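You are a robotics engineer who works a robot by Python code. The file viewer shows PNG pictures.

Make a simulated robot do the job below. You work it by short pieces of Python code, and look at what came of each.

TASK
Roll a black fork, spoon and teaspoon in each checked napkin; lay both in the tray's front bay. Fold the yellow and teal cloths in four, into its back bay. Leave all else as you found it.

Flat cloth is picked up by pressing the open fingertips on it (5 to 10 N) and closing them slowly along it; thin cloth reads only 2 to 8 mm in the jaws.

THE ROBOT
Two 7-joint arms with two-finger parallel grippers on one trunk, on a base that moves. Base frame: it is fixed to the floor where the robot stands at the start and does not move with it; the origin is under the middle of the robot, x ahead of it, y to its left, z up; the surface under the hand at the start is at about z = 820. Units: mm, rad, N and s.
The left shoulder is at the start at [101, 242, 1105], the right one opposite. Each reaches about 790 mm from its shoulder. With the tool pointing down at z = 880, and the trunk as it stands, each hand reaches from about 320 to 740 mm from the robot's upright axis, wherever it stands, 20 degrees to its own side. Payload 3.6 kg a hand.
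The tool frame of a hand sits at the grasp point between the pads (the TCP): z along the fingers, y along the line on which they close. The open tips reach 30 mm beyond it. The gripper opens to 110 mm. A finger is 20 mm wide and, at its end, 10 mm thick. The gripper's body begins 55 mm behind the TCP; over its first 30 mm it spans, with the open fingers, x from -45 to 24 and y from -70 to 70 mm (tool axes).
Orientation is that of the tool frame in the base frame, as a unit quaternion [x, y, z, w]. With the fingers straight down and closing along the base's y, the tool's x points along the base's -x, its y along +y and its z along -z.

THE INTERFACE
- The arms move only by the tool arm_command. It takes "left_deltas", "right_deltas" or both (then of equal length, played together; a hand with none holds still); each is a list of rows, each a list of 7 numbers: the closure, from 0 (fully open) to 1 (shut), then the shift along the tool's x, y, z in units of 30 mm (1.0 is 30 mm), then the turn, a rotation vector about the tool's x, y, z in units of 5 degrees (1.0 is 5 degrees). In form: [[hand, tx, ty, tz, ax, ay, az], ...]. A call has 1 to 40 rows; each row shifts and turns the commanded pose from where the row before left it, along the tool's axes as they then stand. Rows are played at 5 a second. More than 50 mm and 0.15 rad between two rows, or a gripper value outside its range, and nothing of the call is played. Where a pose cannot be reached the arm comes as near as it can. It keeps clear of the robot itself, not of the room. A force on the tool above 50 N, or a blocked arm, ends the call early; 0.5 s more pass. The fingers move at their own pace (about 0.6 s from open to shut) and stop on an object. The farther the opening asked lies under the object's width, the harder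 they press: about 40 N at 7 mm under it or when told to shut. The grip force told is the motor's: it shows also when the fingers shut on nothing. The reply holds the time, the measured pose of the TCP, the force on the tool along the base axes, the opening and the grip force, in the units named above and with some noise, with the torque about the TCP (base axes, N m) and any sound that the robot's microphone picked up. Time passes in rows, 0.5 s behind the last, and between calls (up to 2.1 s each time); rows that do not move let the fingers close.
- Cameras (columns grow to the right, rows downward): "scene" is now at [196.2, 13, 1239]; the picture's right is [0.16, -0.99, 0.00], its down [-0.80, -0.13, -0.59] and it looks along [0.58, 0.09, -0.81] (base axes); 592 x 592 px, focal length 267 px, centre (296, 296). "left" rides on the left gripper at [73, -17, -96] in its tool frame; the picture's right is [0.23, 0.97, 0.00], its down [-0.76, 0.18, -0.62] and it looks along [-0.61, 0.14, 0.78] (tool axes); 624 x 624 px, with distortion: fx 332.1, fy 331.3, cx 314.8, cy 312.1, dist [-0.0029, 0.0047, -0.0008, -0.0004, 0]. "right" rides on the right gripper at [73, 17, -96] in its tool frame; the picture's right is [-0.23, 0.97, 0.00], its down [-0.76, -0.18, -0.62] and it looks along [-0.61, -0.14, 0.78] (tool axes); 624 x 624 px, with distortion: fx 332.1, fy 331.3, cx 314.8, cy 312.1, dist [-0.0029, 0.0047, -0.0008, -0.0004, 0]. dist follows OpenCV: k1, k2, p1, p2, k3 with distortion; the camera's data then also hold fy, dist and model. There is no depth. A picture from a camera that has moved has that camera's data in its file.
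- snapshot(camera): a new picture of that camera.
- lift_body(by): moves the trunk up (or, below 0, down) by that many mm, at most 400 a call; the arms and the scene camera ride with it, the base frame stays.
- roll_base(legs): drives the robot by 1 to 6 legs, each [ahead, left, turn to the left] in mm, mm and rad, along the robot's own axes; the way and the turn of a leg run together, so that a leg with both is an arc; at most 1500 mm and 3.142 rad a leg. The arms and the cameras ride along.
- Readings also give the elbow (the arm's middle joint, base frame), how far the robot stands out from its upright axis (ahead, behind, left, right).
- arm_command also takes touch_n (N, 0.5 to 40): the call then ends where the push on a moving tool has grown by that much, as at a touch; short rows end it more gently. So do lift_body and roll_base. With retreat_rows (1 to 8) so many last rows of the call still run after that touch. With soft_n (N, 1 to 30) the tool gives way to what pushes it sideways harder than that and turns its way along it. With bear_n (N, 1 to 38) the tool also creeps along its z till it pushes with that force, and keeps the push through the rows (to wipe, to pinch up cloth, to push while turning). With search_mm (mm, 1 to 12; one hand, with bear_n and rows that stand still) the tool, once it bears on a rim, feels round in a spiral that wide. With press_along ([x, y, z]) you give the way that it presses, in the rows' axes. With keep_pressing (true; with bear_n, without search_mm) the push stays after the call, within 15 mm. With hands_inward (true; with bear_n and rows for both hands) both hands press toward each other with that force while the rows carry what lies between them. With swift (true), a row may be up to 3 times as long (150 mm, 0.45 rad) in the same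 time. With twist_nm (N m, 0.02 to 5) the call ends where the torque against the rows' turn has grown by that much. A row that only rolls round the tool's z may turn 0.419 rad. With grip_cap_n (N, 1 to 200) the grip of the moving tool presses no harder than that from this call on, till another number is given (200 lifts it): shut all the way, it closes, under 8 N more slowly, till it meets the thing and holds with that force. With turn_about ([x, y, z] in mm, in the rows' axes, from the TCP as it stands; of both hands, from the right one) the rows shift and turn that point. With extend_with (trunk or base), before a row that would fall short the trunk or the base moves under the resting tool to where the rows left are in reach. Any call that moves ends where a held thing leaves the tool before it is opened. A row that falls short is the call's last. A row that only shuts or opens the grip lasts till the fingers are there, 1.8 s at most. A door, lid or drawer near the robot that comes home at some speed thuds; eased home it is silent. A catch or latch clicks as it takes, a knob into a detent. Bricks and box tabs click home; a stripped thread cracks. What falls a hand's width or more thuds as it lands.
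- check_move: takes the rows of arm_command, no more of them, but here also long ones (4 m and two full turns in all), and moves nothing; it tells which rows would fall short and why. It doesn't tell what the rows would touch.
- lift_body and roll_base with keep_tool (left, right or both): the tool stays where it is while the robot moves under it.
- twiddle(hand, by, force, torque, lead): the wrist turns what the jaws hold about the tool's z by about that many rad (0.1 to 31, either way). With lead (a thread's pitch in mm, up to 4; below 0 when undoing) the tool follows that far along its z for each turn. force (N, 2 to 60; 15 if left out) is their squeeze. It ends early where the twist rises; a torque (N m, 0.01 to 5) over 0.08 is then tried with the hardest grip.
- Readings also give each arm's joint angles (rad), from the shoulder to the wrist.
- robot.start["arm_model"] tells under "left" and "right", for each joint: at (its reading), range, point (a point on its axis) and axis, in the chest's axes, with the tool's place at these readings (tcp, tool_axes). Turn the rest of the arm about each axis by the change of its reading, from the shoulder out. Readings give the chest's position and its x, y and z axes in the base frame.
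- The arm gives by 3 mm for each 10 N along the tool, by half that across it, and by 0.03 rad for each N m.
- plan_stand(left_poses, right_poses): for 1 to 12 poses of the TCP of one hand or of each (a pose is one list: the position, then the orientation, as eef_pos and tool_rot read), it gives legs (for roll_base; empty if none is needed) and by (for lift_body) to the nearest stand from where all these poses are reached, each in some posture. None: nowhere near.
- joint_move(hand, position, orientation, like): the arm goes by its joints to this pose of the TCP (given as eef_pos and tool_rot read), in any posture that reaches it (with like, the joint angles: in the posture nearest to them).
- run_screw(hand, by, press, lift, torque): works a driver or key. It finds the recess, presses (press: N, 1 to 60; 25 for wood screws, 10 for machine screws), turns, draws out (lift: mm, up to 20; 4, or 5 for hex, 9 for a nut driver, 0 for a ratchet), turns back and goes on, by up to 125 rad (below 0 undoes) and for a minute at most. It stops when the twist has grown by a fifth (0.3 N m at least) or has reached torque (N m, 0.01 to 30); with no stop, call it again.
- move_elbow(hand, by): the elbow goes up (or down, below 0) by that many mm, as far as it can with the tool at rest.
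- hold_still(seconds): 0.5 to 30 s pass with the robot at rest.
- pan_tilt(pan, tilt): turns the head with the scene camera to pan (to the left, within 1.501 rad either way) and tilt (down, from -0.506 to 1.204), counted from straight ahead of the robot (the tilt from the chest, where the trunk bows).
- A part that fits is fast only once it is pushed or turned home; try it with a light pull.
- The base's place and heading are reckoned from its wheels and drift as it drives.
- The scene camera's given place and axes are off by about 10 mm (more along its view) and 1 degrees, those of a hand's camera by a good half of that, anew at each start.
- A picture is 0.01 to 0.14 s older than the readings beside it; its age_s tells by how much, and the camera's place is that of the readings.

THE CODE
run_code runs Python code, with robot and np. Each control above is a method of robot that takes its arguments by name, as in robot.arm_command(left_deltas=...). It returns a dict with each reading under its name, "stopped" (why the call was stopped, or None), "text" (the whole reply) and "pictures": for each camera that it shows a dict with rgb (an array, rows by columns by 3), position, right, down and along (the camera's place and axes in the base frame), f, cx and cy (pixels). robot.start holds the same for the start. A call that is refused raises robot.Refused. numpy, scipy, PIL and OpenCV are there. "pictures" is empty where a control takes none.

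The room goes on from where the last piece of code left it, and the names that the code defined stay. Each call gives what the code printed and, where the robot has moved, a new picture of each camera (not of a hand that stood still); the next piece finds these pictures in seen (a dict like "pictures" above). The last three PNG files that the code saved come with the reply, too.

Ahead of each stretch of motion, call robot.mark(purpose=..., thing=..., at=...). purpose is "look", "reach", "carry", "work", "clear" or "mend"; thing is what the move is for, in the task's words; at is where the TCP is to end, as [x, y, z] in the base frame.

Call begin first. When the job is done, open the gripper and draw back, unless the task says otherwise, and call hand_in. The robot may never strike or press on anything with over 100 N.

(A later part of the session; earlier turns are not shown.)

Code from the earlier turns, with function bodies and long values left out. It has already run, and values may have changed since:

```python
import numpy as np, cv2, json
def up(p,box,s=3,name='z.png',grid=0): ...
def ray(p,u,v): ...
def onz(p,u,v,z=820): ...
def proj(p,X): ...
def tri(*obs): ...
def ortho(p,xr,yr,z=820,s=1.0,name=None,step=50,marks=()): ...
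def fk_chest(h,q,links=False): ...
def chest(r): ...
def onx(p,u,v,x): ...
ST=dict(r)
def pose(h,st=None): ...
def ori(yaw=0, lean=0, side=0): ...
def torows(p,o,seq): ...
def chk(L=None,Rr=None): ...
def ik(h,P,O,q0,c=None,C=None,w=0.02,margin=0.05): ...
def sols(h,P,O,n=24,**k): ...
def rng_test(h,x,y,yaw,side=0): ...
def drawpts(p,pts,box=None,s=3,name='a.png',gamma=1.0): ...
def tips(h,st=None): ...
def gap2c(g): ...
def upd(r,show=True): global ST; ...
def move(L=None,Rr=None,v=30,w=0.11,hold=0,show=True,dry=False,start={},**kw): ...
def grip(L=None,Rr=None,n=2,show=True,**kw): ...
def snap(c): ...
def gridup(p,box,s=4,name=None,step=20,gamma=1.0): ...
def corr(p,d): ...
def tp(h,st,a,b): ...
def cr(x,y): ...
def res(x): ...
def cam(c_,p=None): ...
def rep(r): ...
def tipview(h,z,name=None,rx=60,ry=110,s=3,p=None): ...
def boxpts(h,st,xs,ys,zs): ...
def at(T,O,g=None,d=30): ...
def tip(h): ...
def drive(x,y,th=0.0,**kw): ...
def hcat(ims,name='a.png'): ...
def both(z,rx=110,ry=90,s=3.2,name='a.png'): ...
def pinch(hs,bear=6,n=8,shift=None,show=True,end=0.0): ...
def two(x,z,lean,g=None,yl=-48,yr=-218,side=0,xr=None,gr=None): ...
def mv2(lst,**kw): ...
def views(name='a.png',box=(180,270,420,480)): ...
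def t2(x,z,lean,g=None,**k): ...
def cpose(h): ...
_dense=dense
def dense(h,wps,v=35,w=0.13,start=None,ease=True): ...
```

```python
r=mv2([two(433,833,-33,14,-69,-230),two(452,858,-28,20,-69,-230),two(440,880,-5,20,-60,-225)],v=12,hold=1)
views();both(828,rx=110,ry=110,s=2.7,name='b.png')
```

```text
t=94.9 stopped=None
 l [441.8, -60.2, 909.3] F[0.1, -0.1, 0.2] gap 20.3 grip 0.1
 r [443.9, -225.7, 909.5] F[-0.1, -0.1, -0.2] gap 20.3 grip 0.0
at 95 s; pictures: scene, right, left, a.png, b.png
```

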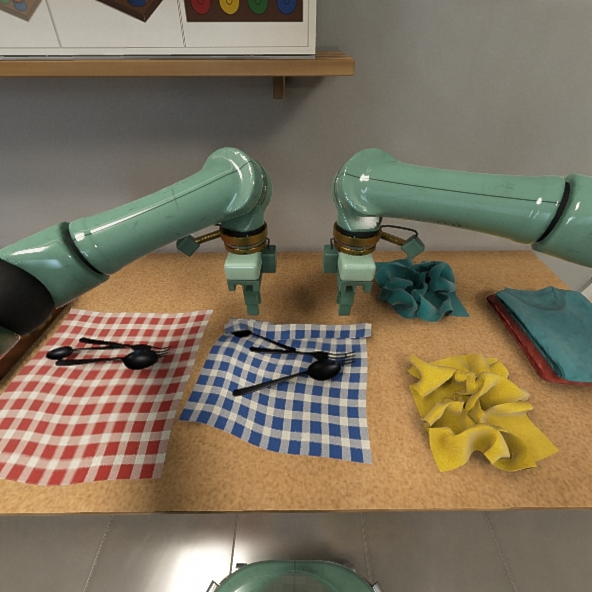

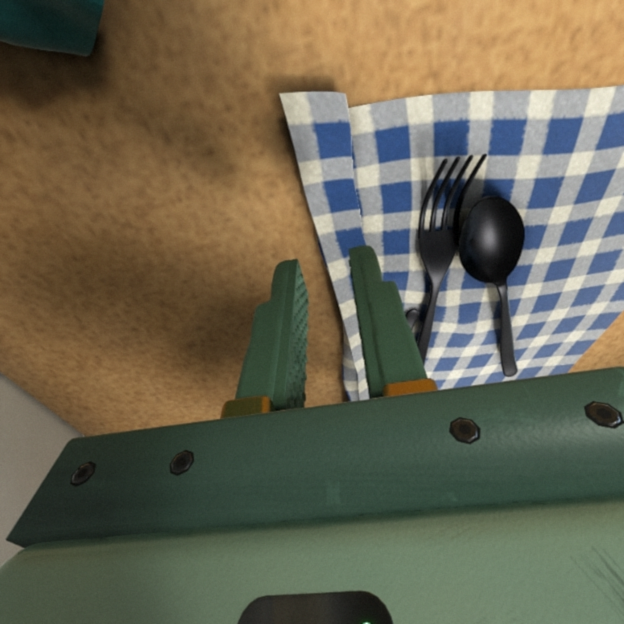

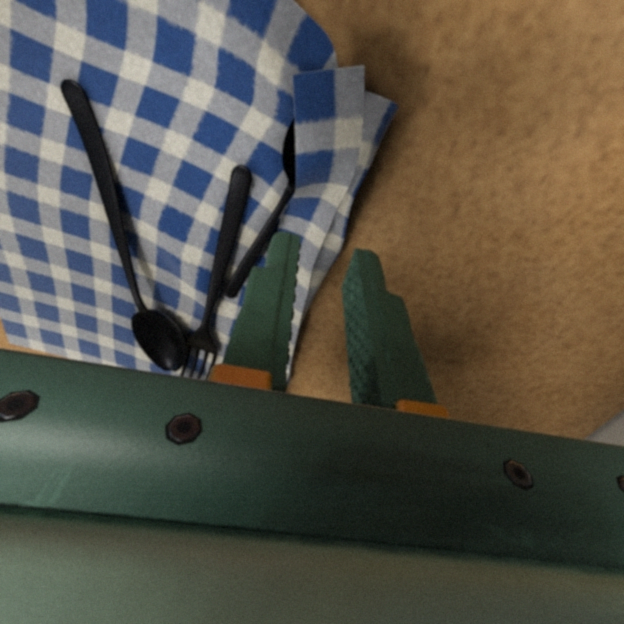

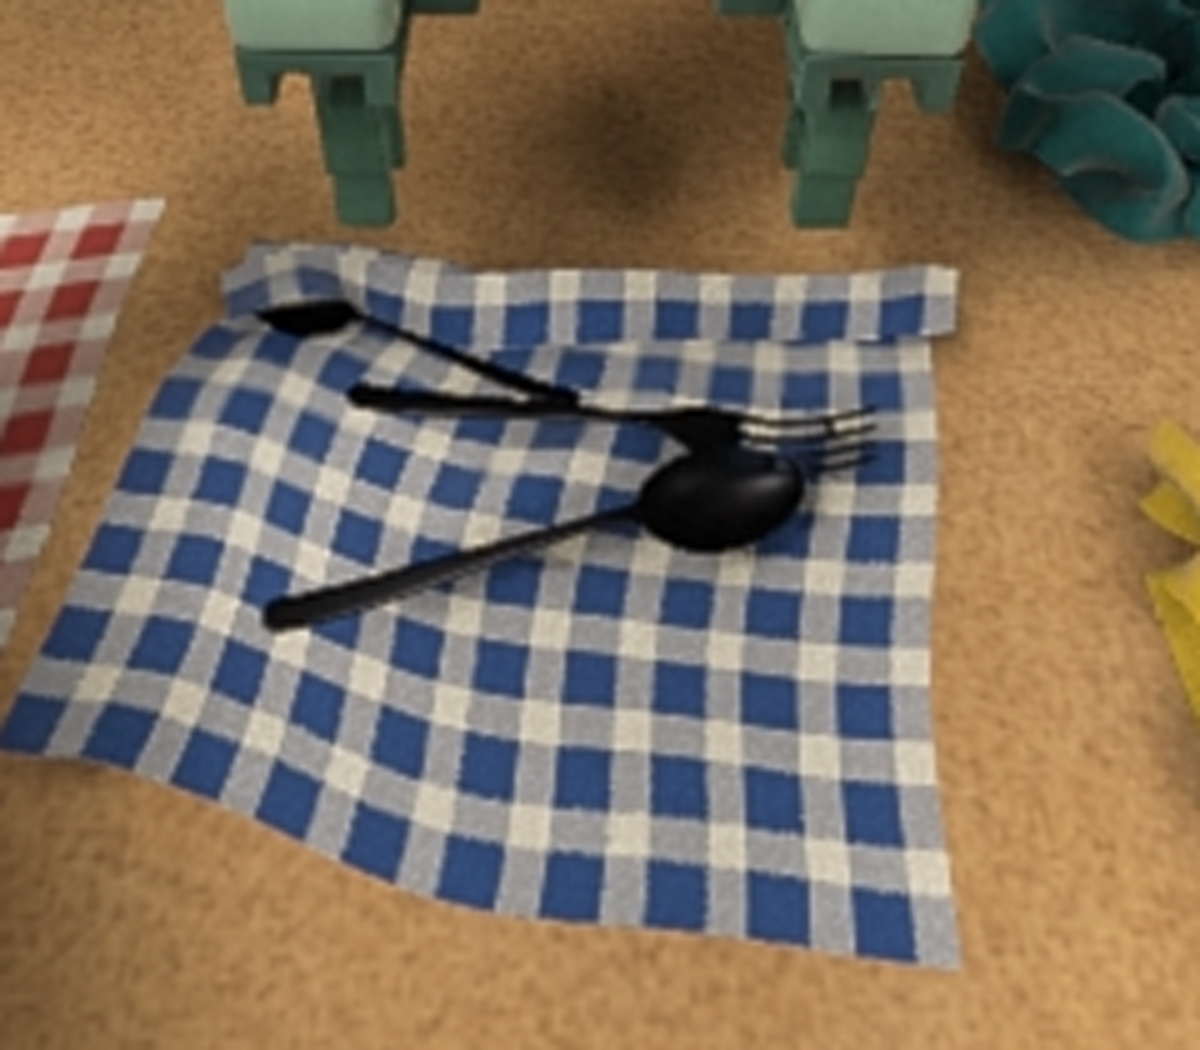

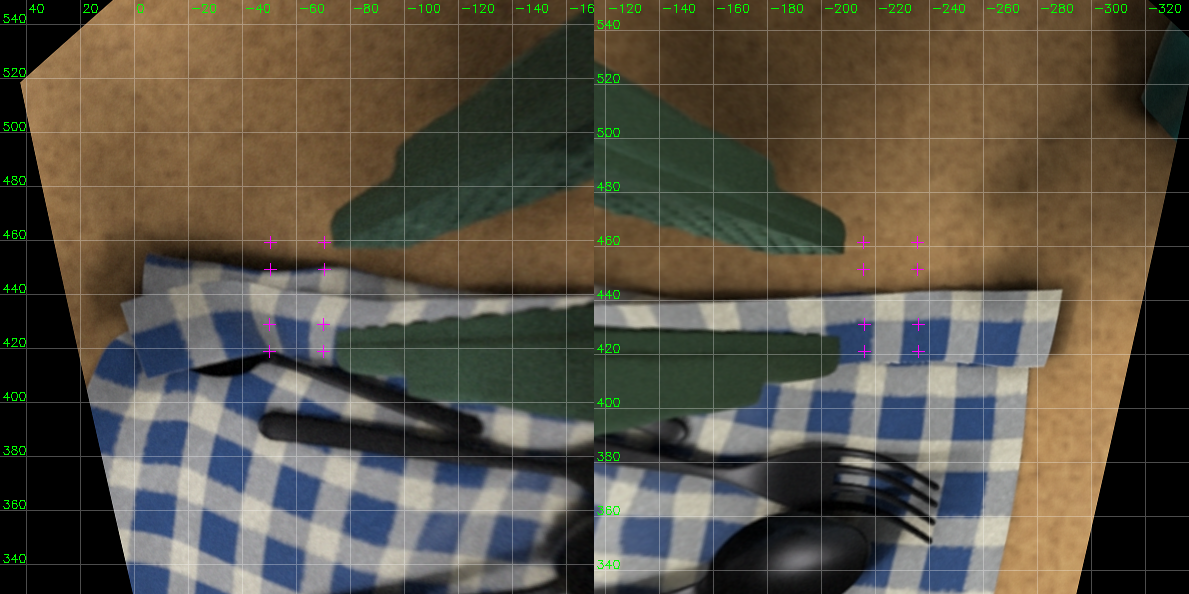

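```python
Sa,La,Ra=cam('scene'),cam('left'),cam('right')
print('R crease corner',tri((Sa,370.6,336.8),(Ra,346,93)),'R edge corner',tri((Sa,371.6,324),(Ra,280,93)))
print('L crease corner',tri((Sa,226,333),(La,294,74)),'L edge corner',tri((Sa,224.5,324),(La,364,65)),'L fold',tri((Sa,230,319),(La,397,102)))
print('L crease on bowl',tri((Sa,240,330.6),(La,296,150)))
gridup(La,(220,40,420,330),4,'a.png',20,0.6)
gridup(Sa,(210,310,310,360),12,'b.png',10,0.7)
```

```text
R crease corner (array([ 415.5, -281.2,  826.5]), [0.8, 0.8]) R edge corner (array([ 444.2, -288. ,  829.5]), [1.0, 1.0])
L crease corner (array([411.9,  -4.6, 840.3]), [1.2, 1.2]) L edge corner (array([437.3,   4.2, 835.1]), [1.1, 1.1]) L fold (array([454.2,  -3.6, 830.4]), [0.1, 0.1])
L crease on bowl (array([417.7, -30.5, 840.3]), [0.8, 0.8])
at 95 s; pictures: a.png, b.png
```

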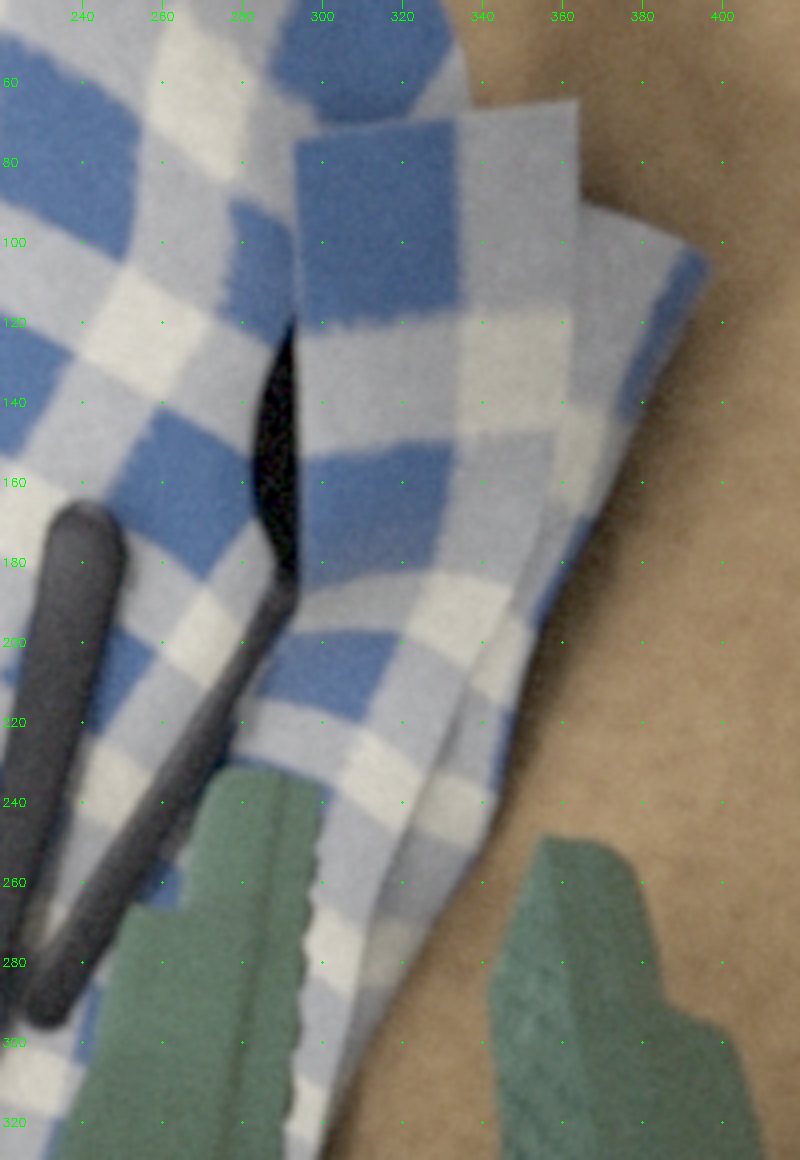

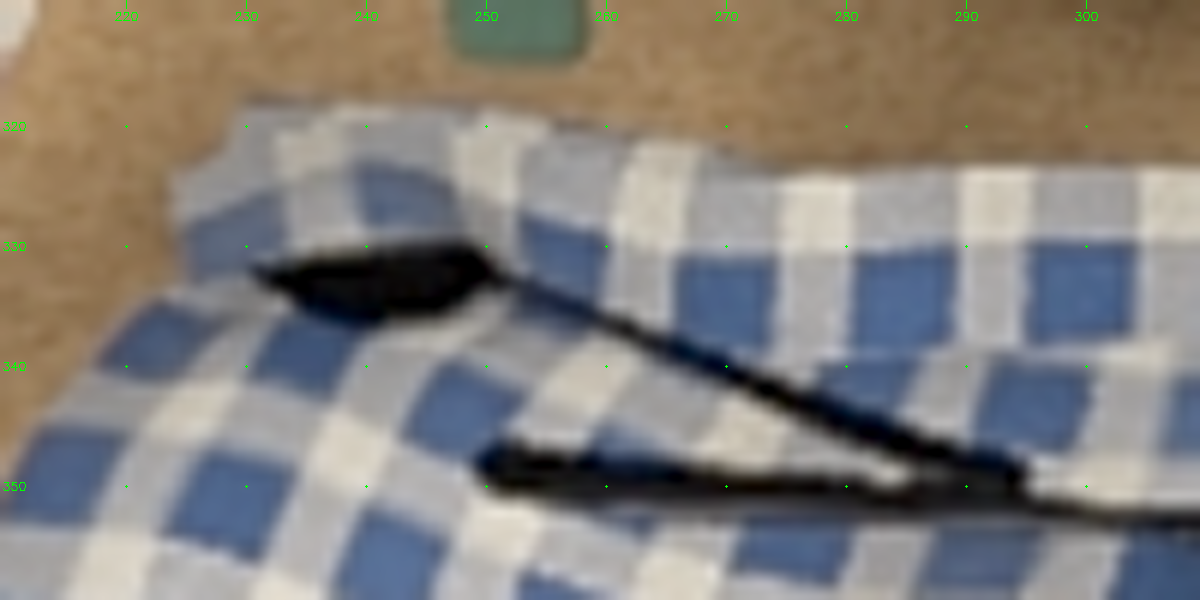

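```python
robot.mark(purpose="mend",thing="smooth the blue napkin's far edge",at=[520,-45,853])
r=move(L=[at([402,-24,858],ori(-90,0),0),at([399,-22,834],ori(-90,0),0)],Rr=[at([403,-208,850],ori(90,0),0),at([401,-206,822],ori(90,0),0)],v=16,show=False)
r=move(L=[at([448,-30,833],ori(-90,0)),at([475,-37,822.5],ori(-90,0)),at([522,-50,822],ori(-90,0)),at([535,-55,860],ori(-90,0))],
       Rr=[at([440,-208,822],ori(90,0)),at([465,-210,822],ori(90,0)),at([497,-212,822],ori(90,0)),at([510,-214,860],ori(90,0))],v=11,hold=1)
views()
```

```text
t=100.5 stopped=None
 l [534.9, -54.2, 890.6] F[-0.2, -0.2, 0.0] gap 0.0 grip 2.1
 r [510.2, -213.3, 890.1] F[0.2, -0.2, -0.1] gap 0.0 grip 4.9
at 100 s; pictures: scene, right, left, a.png
```

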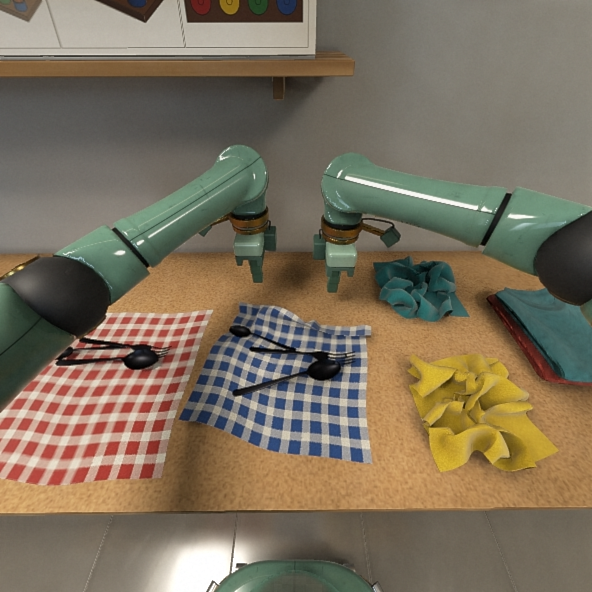

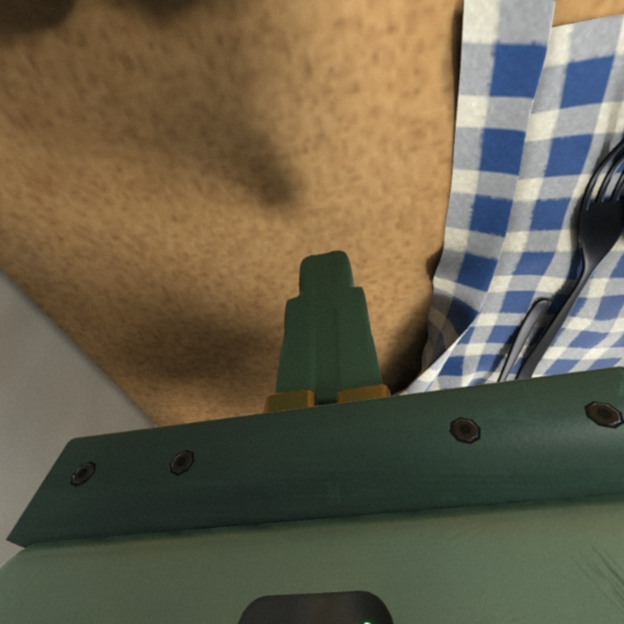

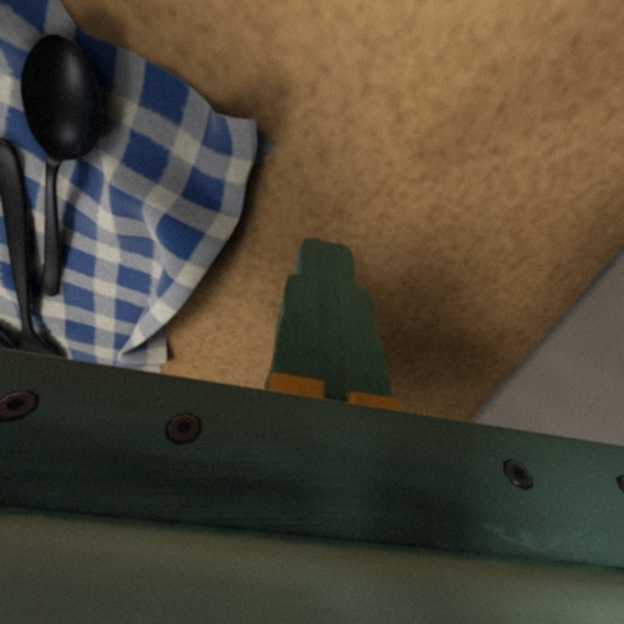

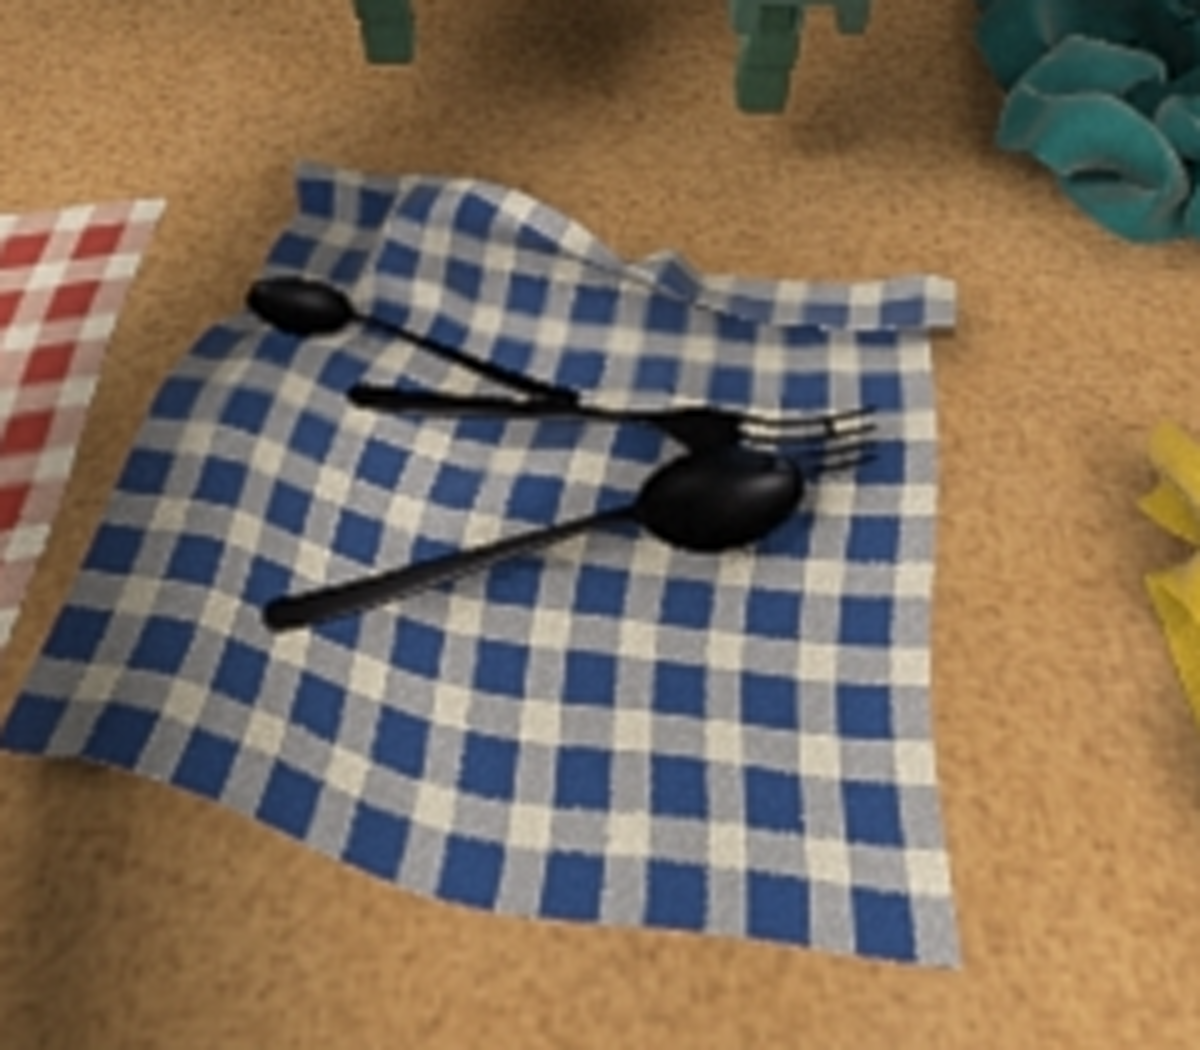

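```python
ortho(cam('scene'),(170,540),(-320,60),823,3,'a.png',step=20)
```

```text
at 100 s; pictures: a.png
```

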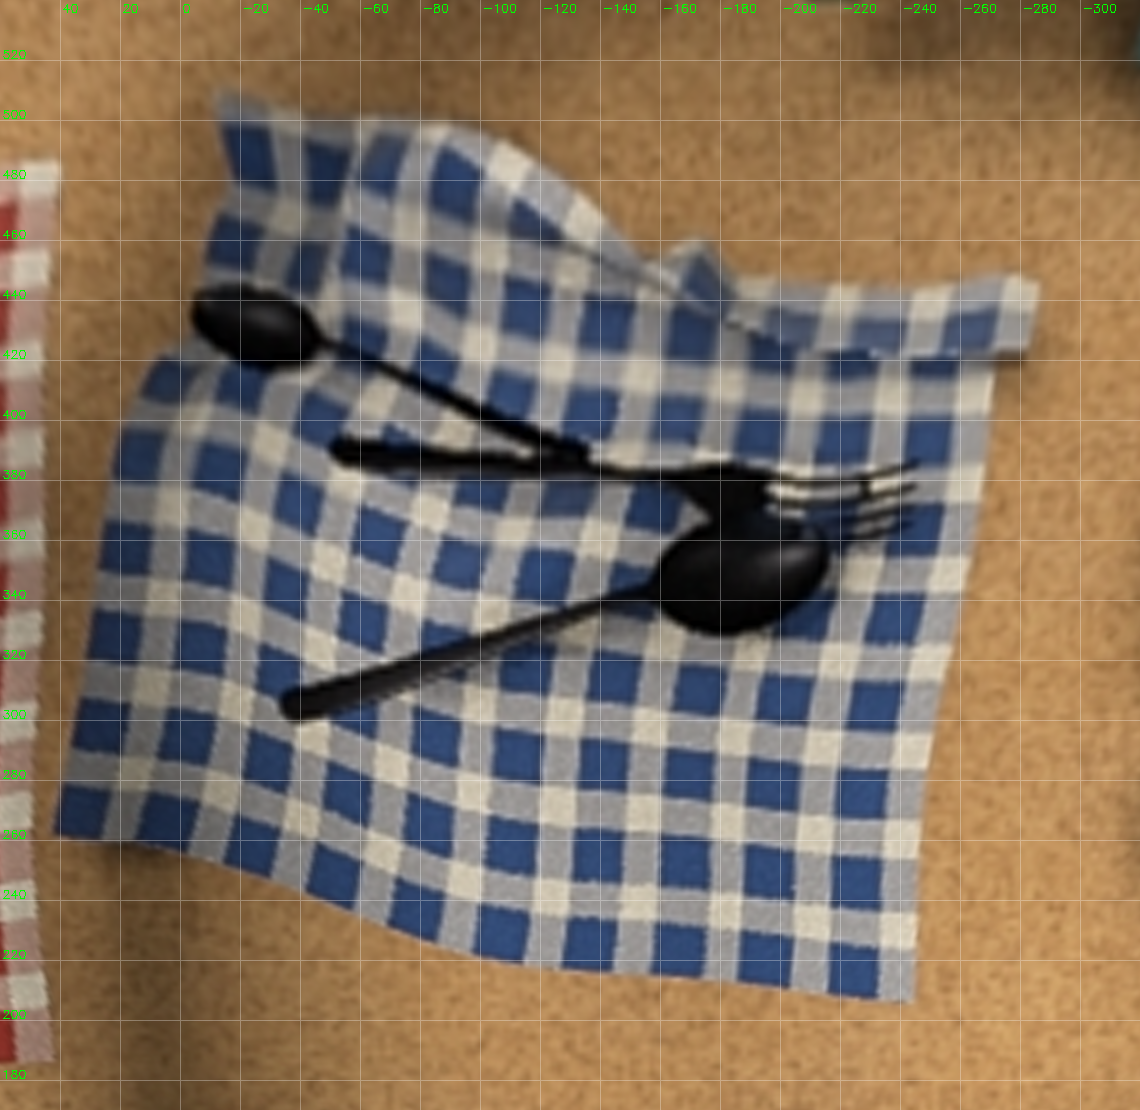

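```python
robot.mark(purpose="mend",thing="teaspoon on the blue napkin",at=[414,-63,872])
r=move(L=[at([440,-60,864],ori(-108,0),18),at([414,-63,844],ori(-113,0),18)],Rr=[at([480,-235,868],ori(86,0),50),at([445,-240,862],ori(82,0),70)],v=22,hold=1)
both(828,rx=70,ry=90,s=3.3)
```

```text
t=102.3 stopped=None
 l [413.9, -63.0, 873.9] F[0.0, -0.2, 0.2] gap 17.1 grip 0.1
 r [445.2, -240.5, 892.3] F[0.2, -0.2, -0.1] gap 69.9 grip 0.2
at 102 s; pictures: scene, right, left, a.png
```

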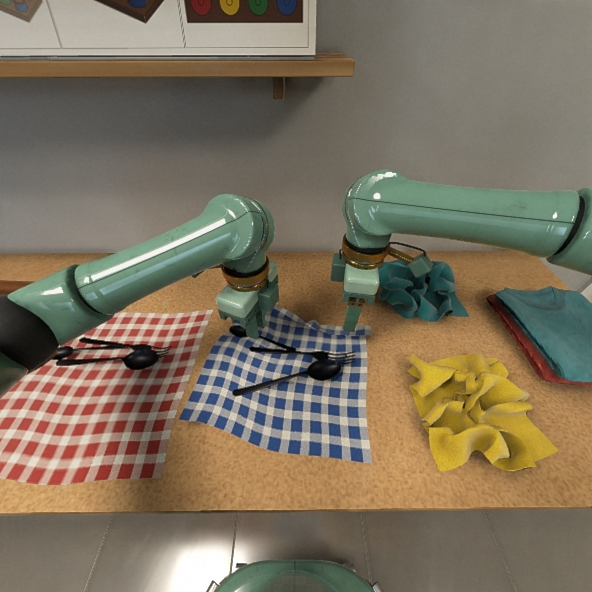

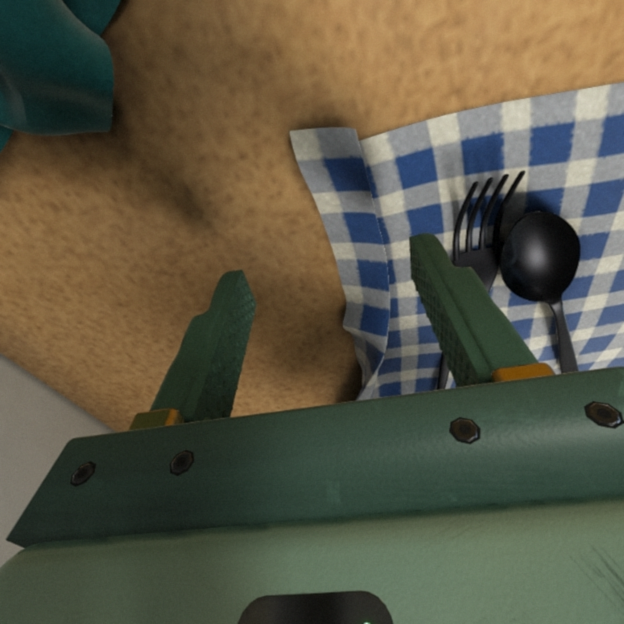

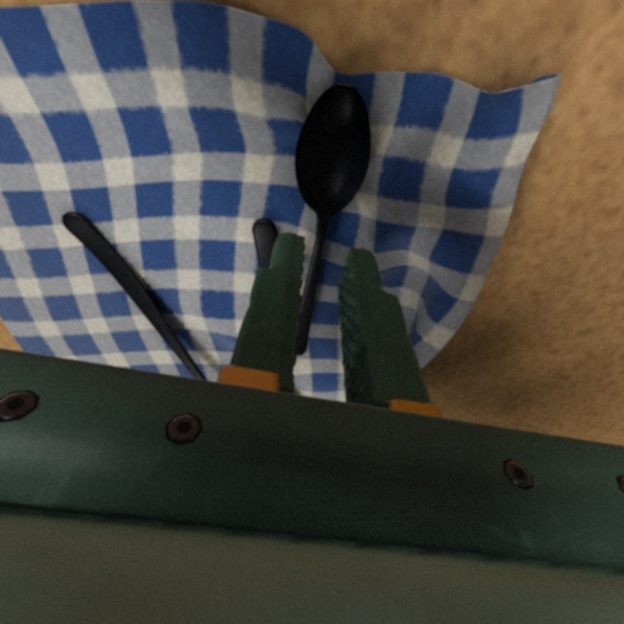

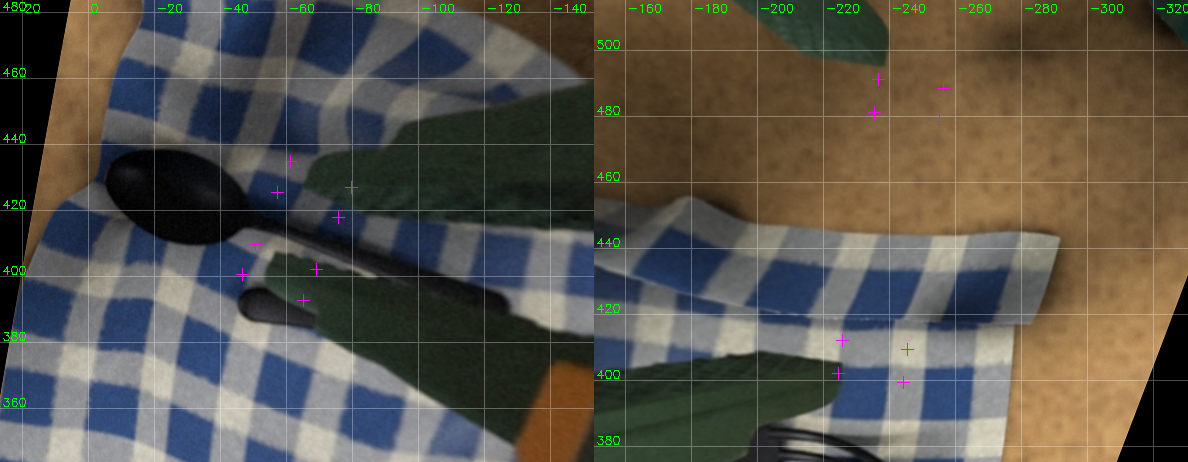

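```python
r=move(L=[at([413,-63,824.5],ori(-111,0),16)],v=7,show=False)
r=grip(L=0,n=3)
if ST['left_finger_gap']>1.5:
    r=move(L=[at([408,-65,845],ori(-108,0)),at([372,-78,846],ori(-97,0)),at([367,-79,827],ori(-96,0))],v=12,show=False)
    grip(L=12,n=1,show=False)
    r=move(L=[at([367,-80,848],ori(-96,0),16),at([356,-98,850],ori(-94,0),88)],v=12,hold=1)
tipview('left',827,'a.png',rx=90,ry=130,s=3.3)
```

```text
t=104.4 stopped=None
 l [413.4, -63.1, 854.4] F[-0.3, 0.3, 1.0] gap 4.6 grip 18.7
 r [445.3, -240.4, 892.2] F[0.3, -0.1, -0.2] gap 69.9 grip 0.1
t=108.0 stopped=None
 l [356.2, -97.6, 880.4] F[0.0, -0.1, 0.2] gap 88.2 grip 0.0
 r [445.0, -240.5, 891.7] F[0.2, 0.0, -0.2] gap 69.9 grip 0.1
at 108 s; pictures: scene, left, a.png
```

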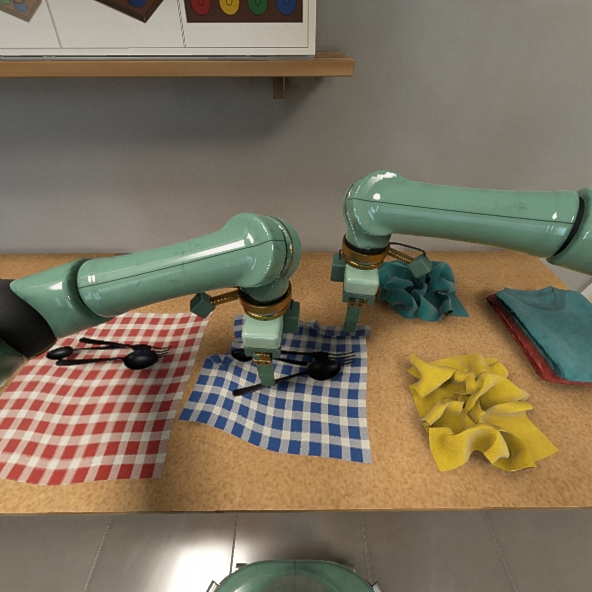

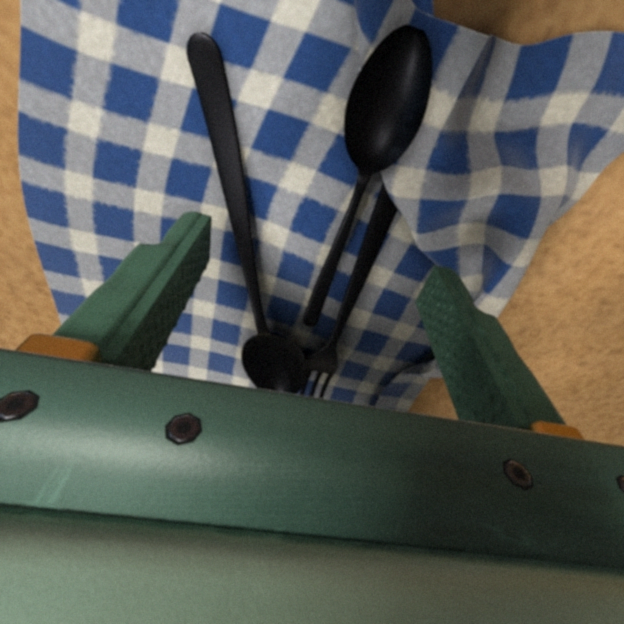

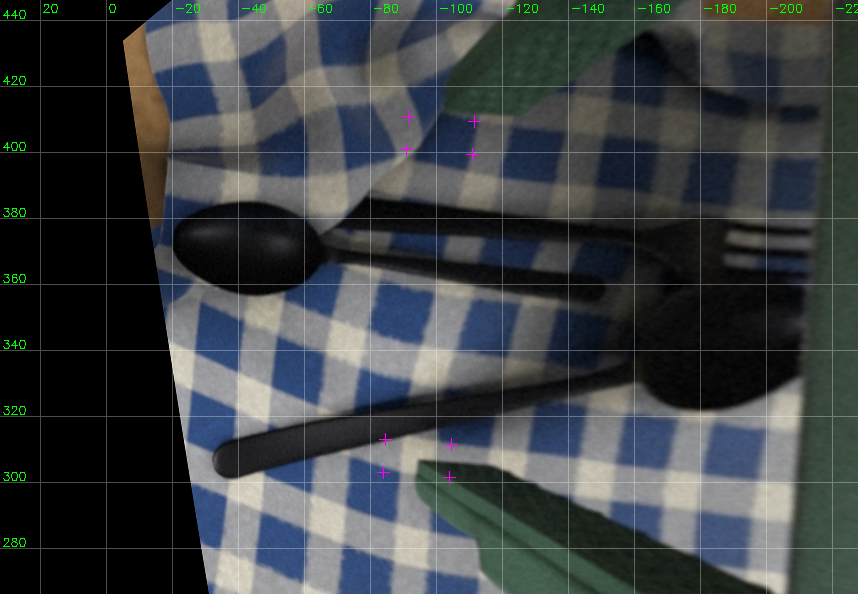

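```python
r=move(L=[at([353,-104,824],ori(-94,0),82)],v=9,show=False)
r=move(L=[at([369,-105,824],ori(-96,0),32)],v=2.5,hold=2)
r=move(L=[at([369,-105,832],ori(-96,0),38),at([400,-85,872],ori(-98,0),44),at([455,-60,880],ori(-100,0),44)],v=18,hold=1)
ortho(cam('scene'),(170,540),(-320,60),823,3,'a.png',step=20)
```

```text
t=111.2 stopped=None
 l [369.9, -104.9, 854.0] F[-0.2, -0.1, 0.2] gap 33.1 grip 0.2
 r [445.0, -240.4, 891.9] F[0.3, -0.2, -0.2] gap 69.9 grip 0.0
t=113.2 stopped=None
 l [455.0, -59.5, 910.3] F[-0.2, -0.2, 0.2] gap 44.1 grip 0.1
 r [445.0, -240.4, 891.9] F[0.3, -0.2, -0.1] gap 69.9 grip 0.1
at 113 s; pictures: scene, left, a.png
```

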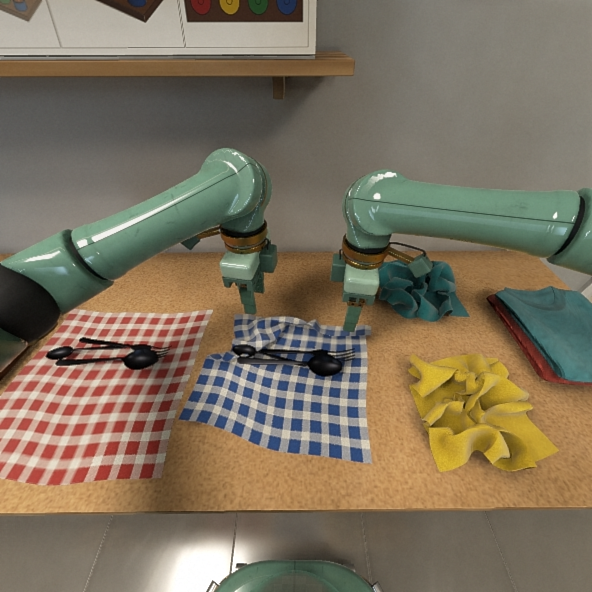

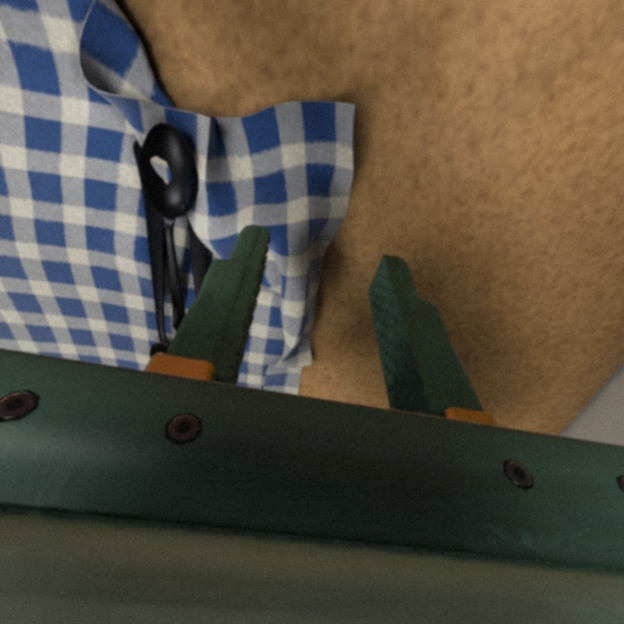

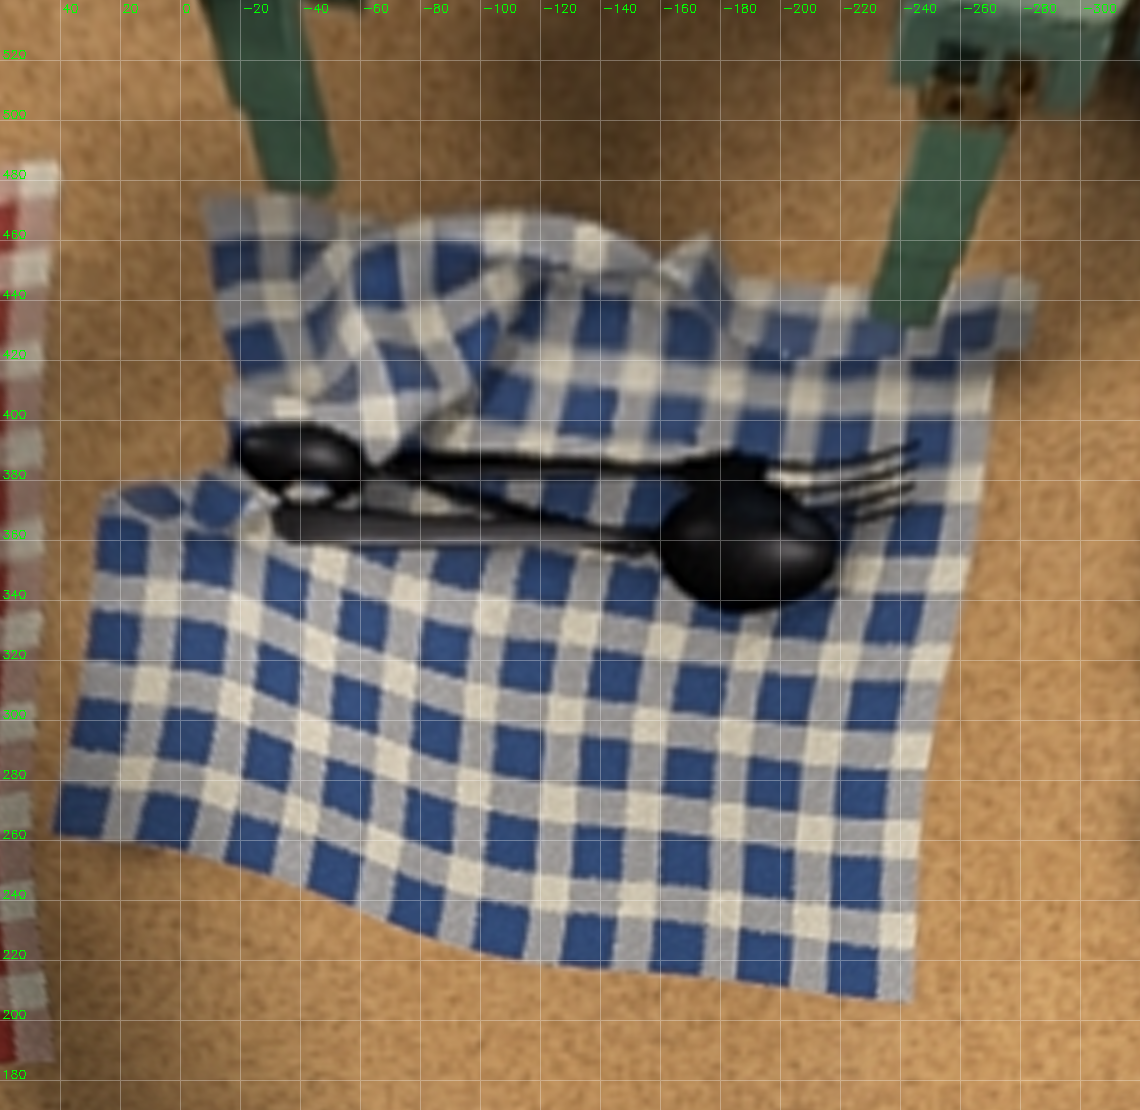

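```python
r=move(L=[at([460,-46,850],ori(-98,0),38),at([460,-45,823],ori(-98,0),38)],Rr=[at([443,-238,845],ori(83,0),68),at([442.5,-238,821],ori(83,0),68)],v=10,hold=1)
r=move(Rr=[at([470,-241,821],ori(83,0),14)],v=2.5,hold=1)
hcat([drawpts(snap('left'),[],(180,80,500,400),2,None,0.7),drawpts(snap('right'),[],(180,80,500,400),2,None,0.7)],'a.png')
```

```text
t=115.9 stopped=None
 l [459.9, -45.6, 853.2] F[-0.2, -0.1, 0.2] gap 38.0 grip 0.1
 r [442.9, -237.5, 852.2] F[0.3, -0.2, -0.3] gap 67.0 grip 0.1
t=118.6 stopped=None
 l [459.8, -45.6, 853.2] F[-0.2, -0.2, 0.2] gap 38.0 grip 0.1
 r [470.0, -240.3, 851.2] F[-0.8, -0.4, 0.4] gap 12.8 grip 0.1
at 119 s; pictures: scene, right, left, a.png
```

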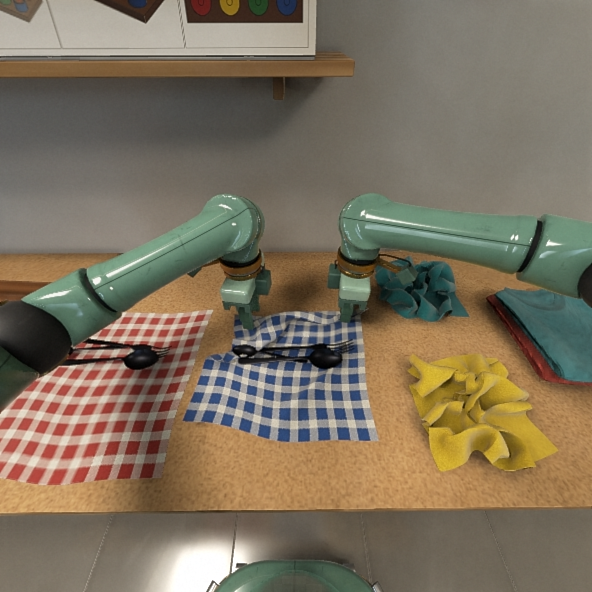

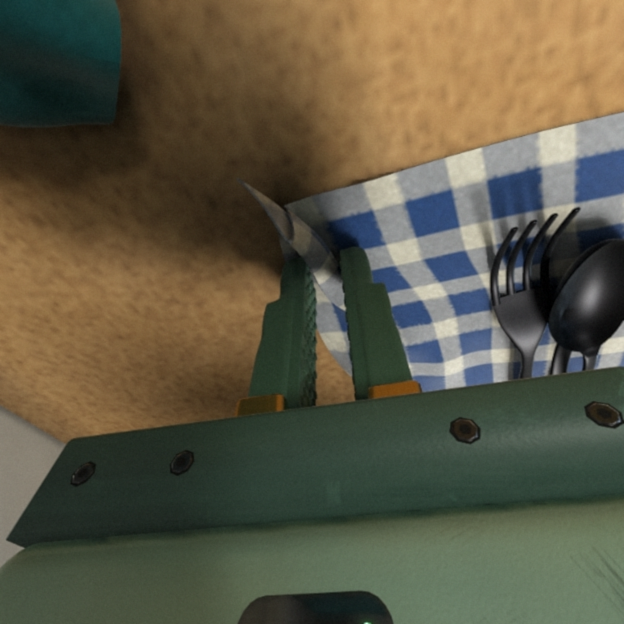

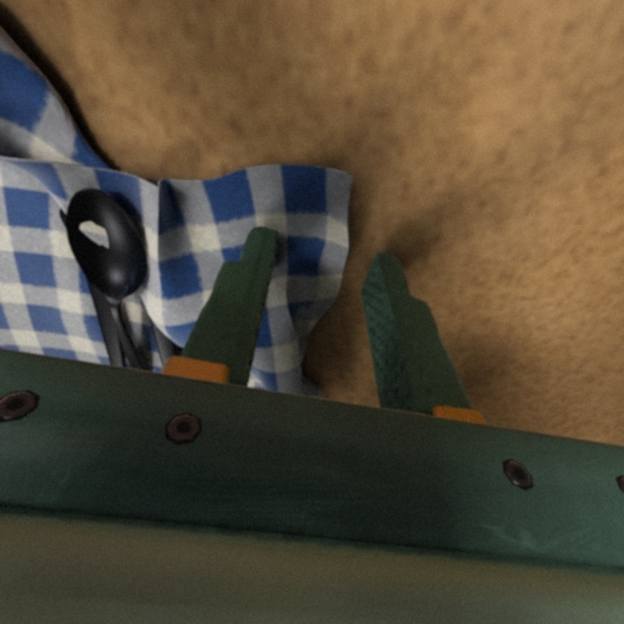

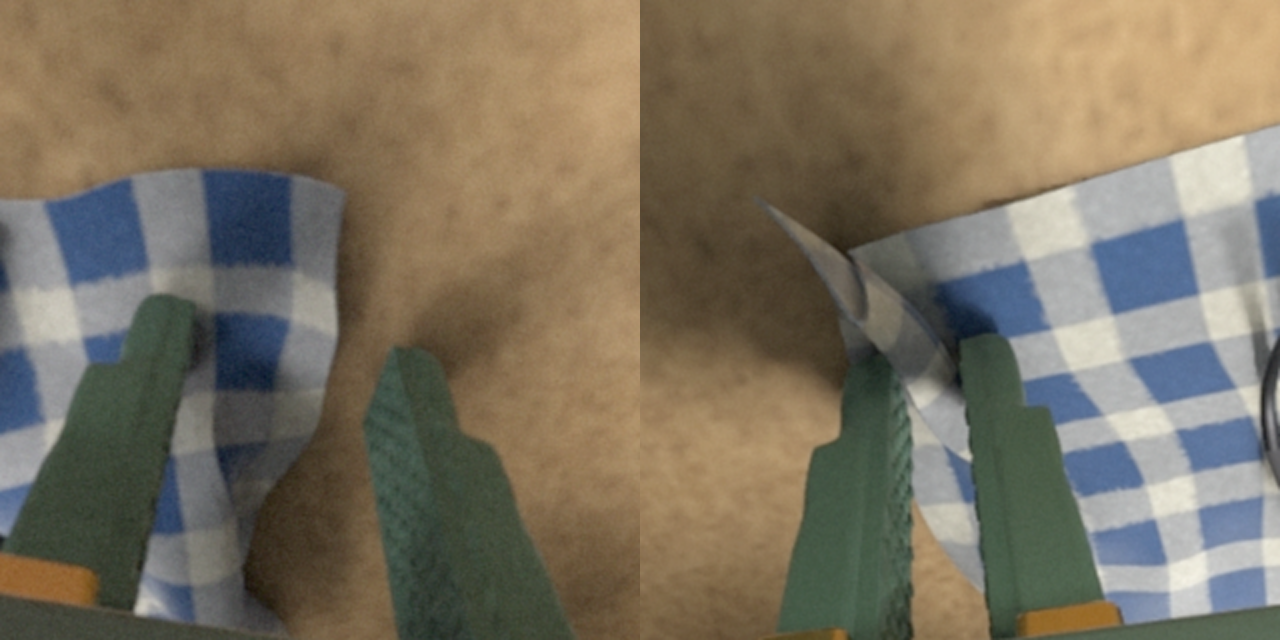

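```python
r=move(Rr=[at([472,-241,835],ori(83,0),14)],v=7,show=False)
r=grip(Rr=0,n=3)
r=pinch(['left'],6,7,[-4,0,0])
r=move(L=[at([470,-42,842],ori(-98,0))],Rr=[at([478,-241,852],ori(83,0))],v=8,hold=1)
views()
```

```text
t=120.8 stopped=None
 l [459.9, -45.6, 853.1] F[0.1, -0.1, 0.2] gap 38.0 grip 0.1
 r [471.9, -240.9, 864.6] F[0.2, -0.1, -0.1] gap 1.7 grip 20.8
t=124.4 stopped=None
 l [456.1, -45.5, 848.5] F[0.7, 0.5, 5.9] gap 2.0 grip 20.1
 r [471.7, -240.8, 864.7] F[0.2, -0.2, -0.3] gap 1.7 grip 20.5
t=125.6 stopped=None
 l [469.2, -41.8, 871.6] F[0.0, 0.0, 0.0] gap 2.0 grip 20.1
 r [477.7, -240.7, 882.2] F[0.2, -0.1, -0.5] gap 1.7 grip 20.6
at 126 s; pictures: scene, right, left, a.png
```

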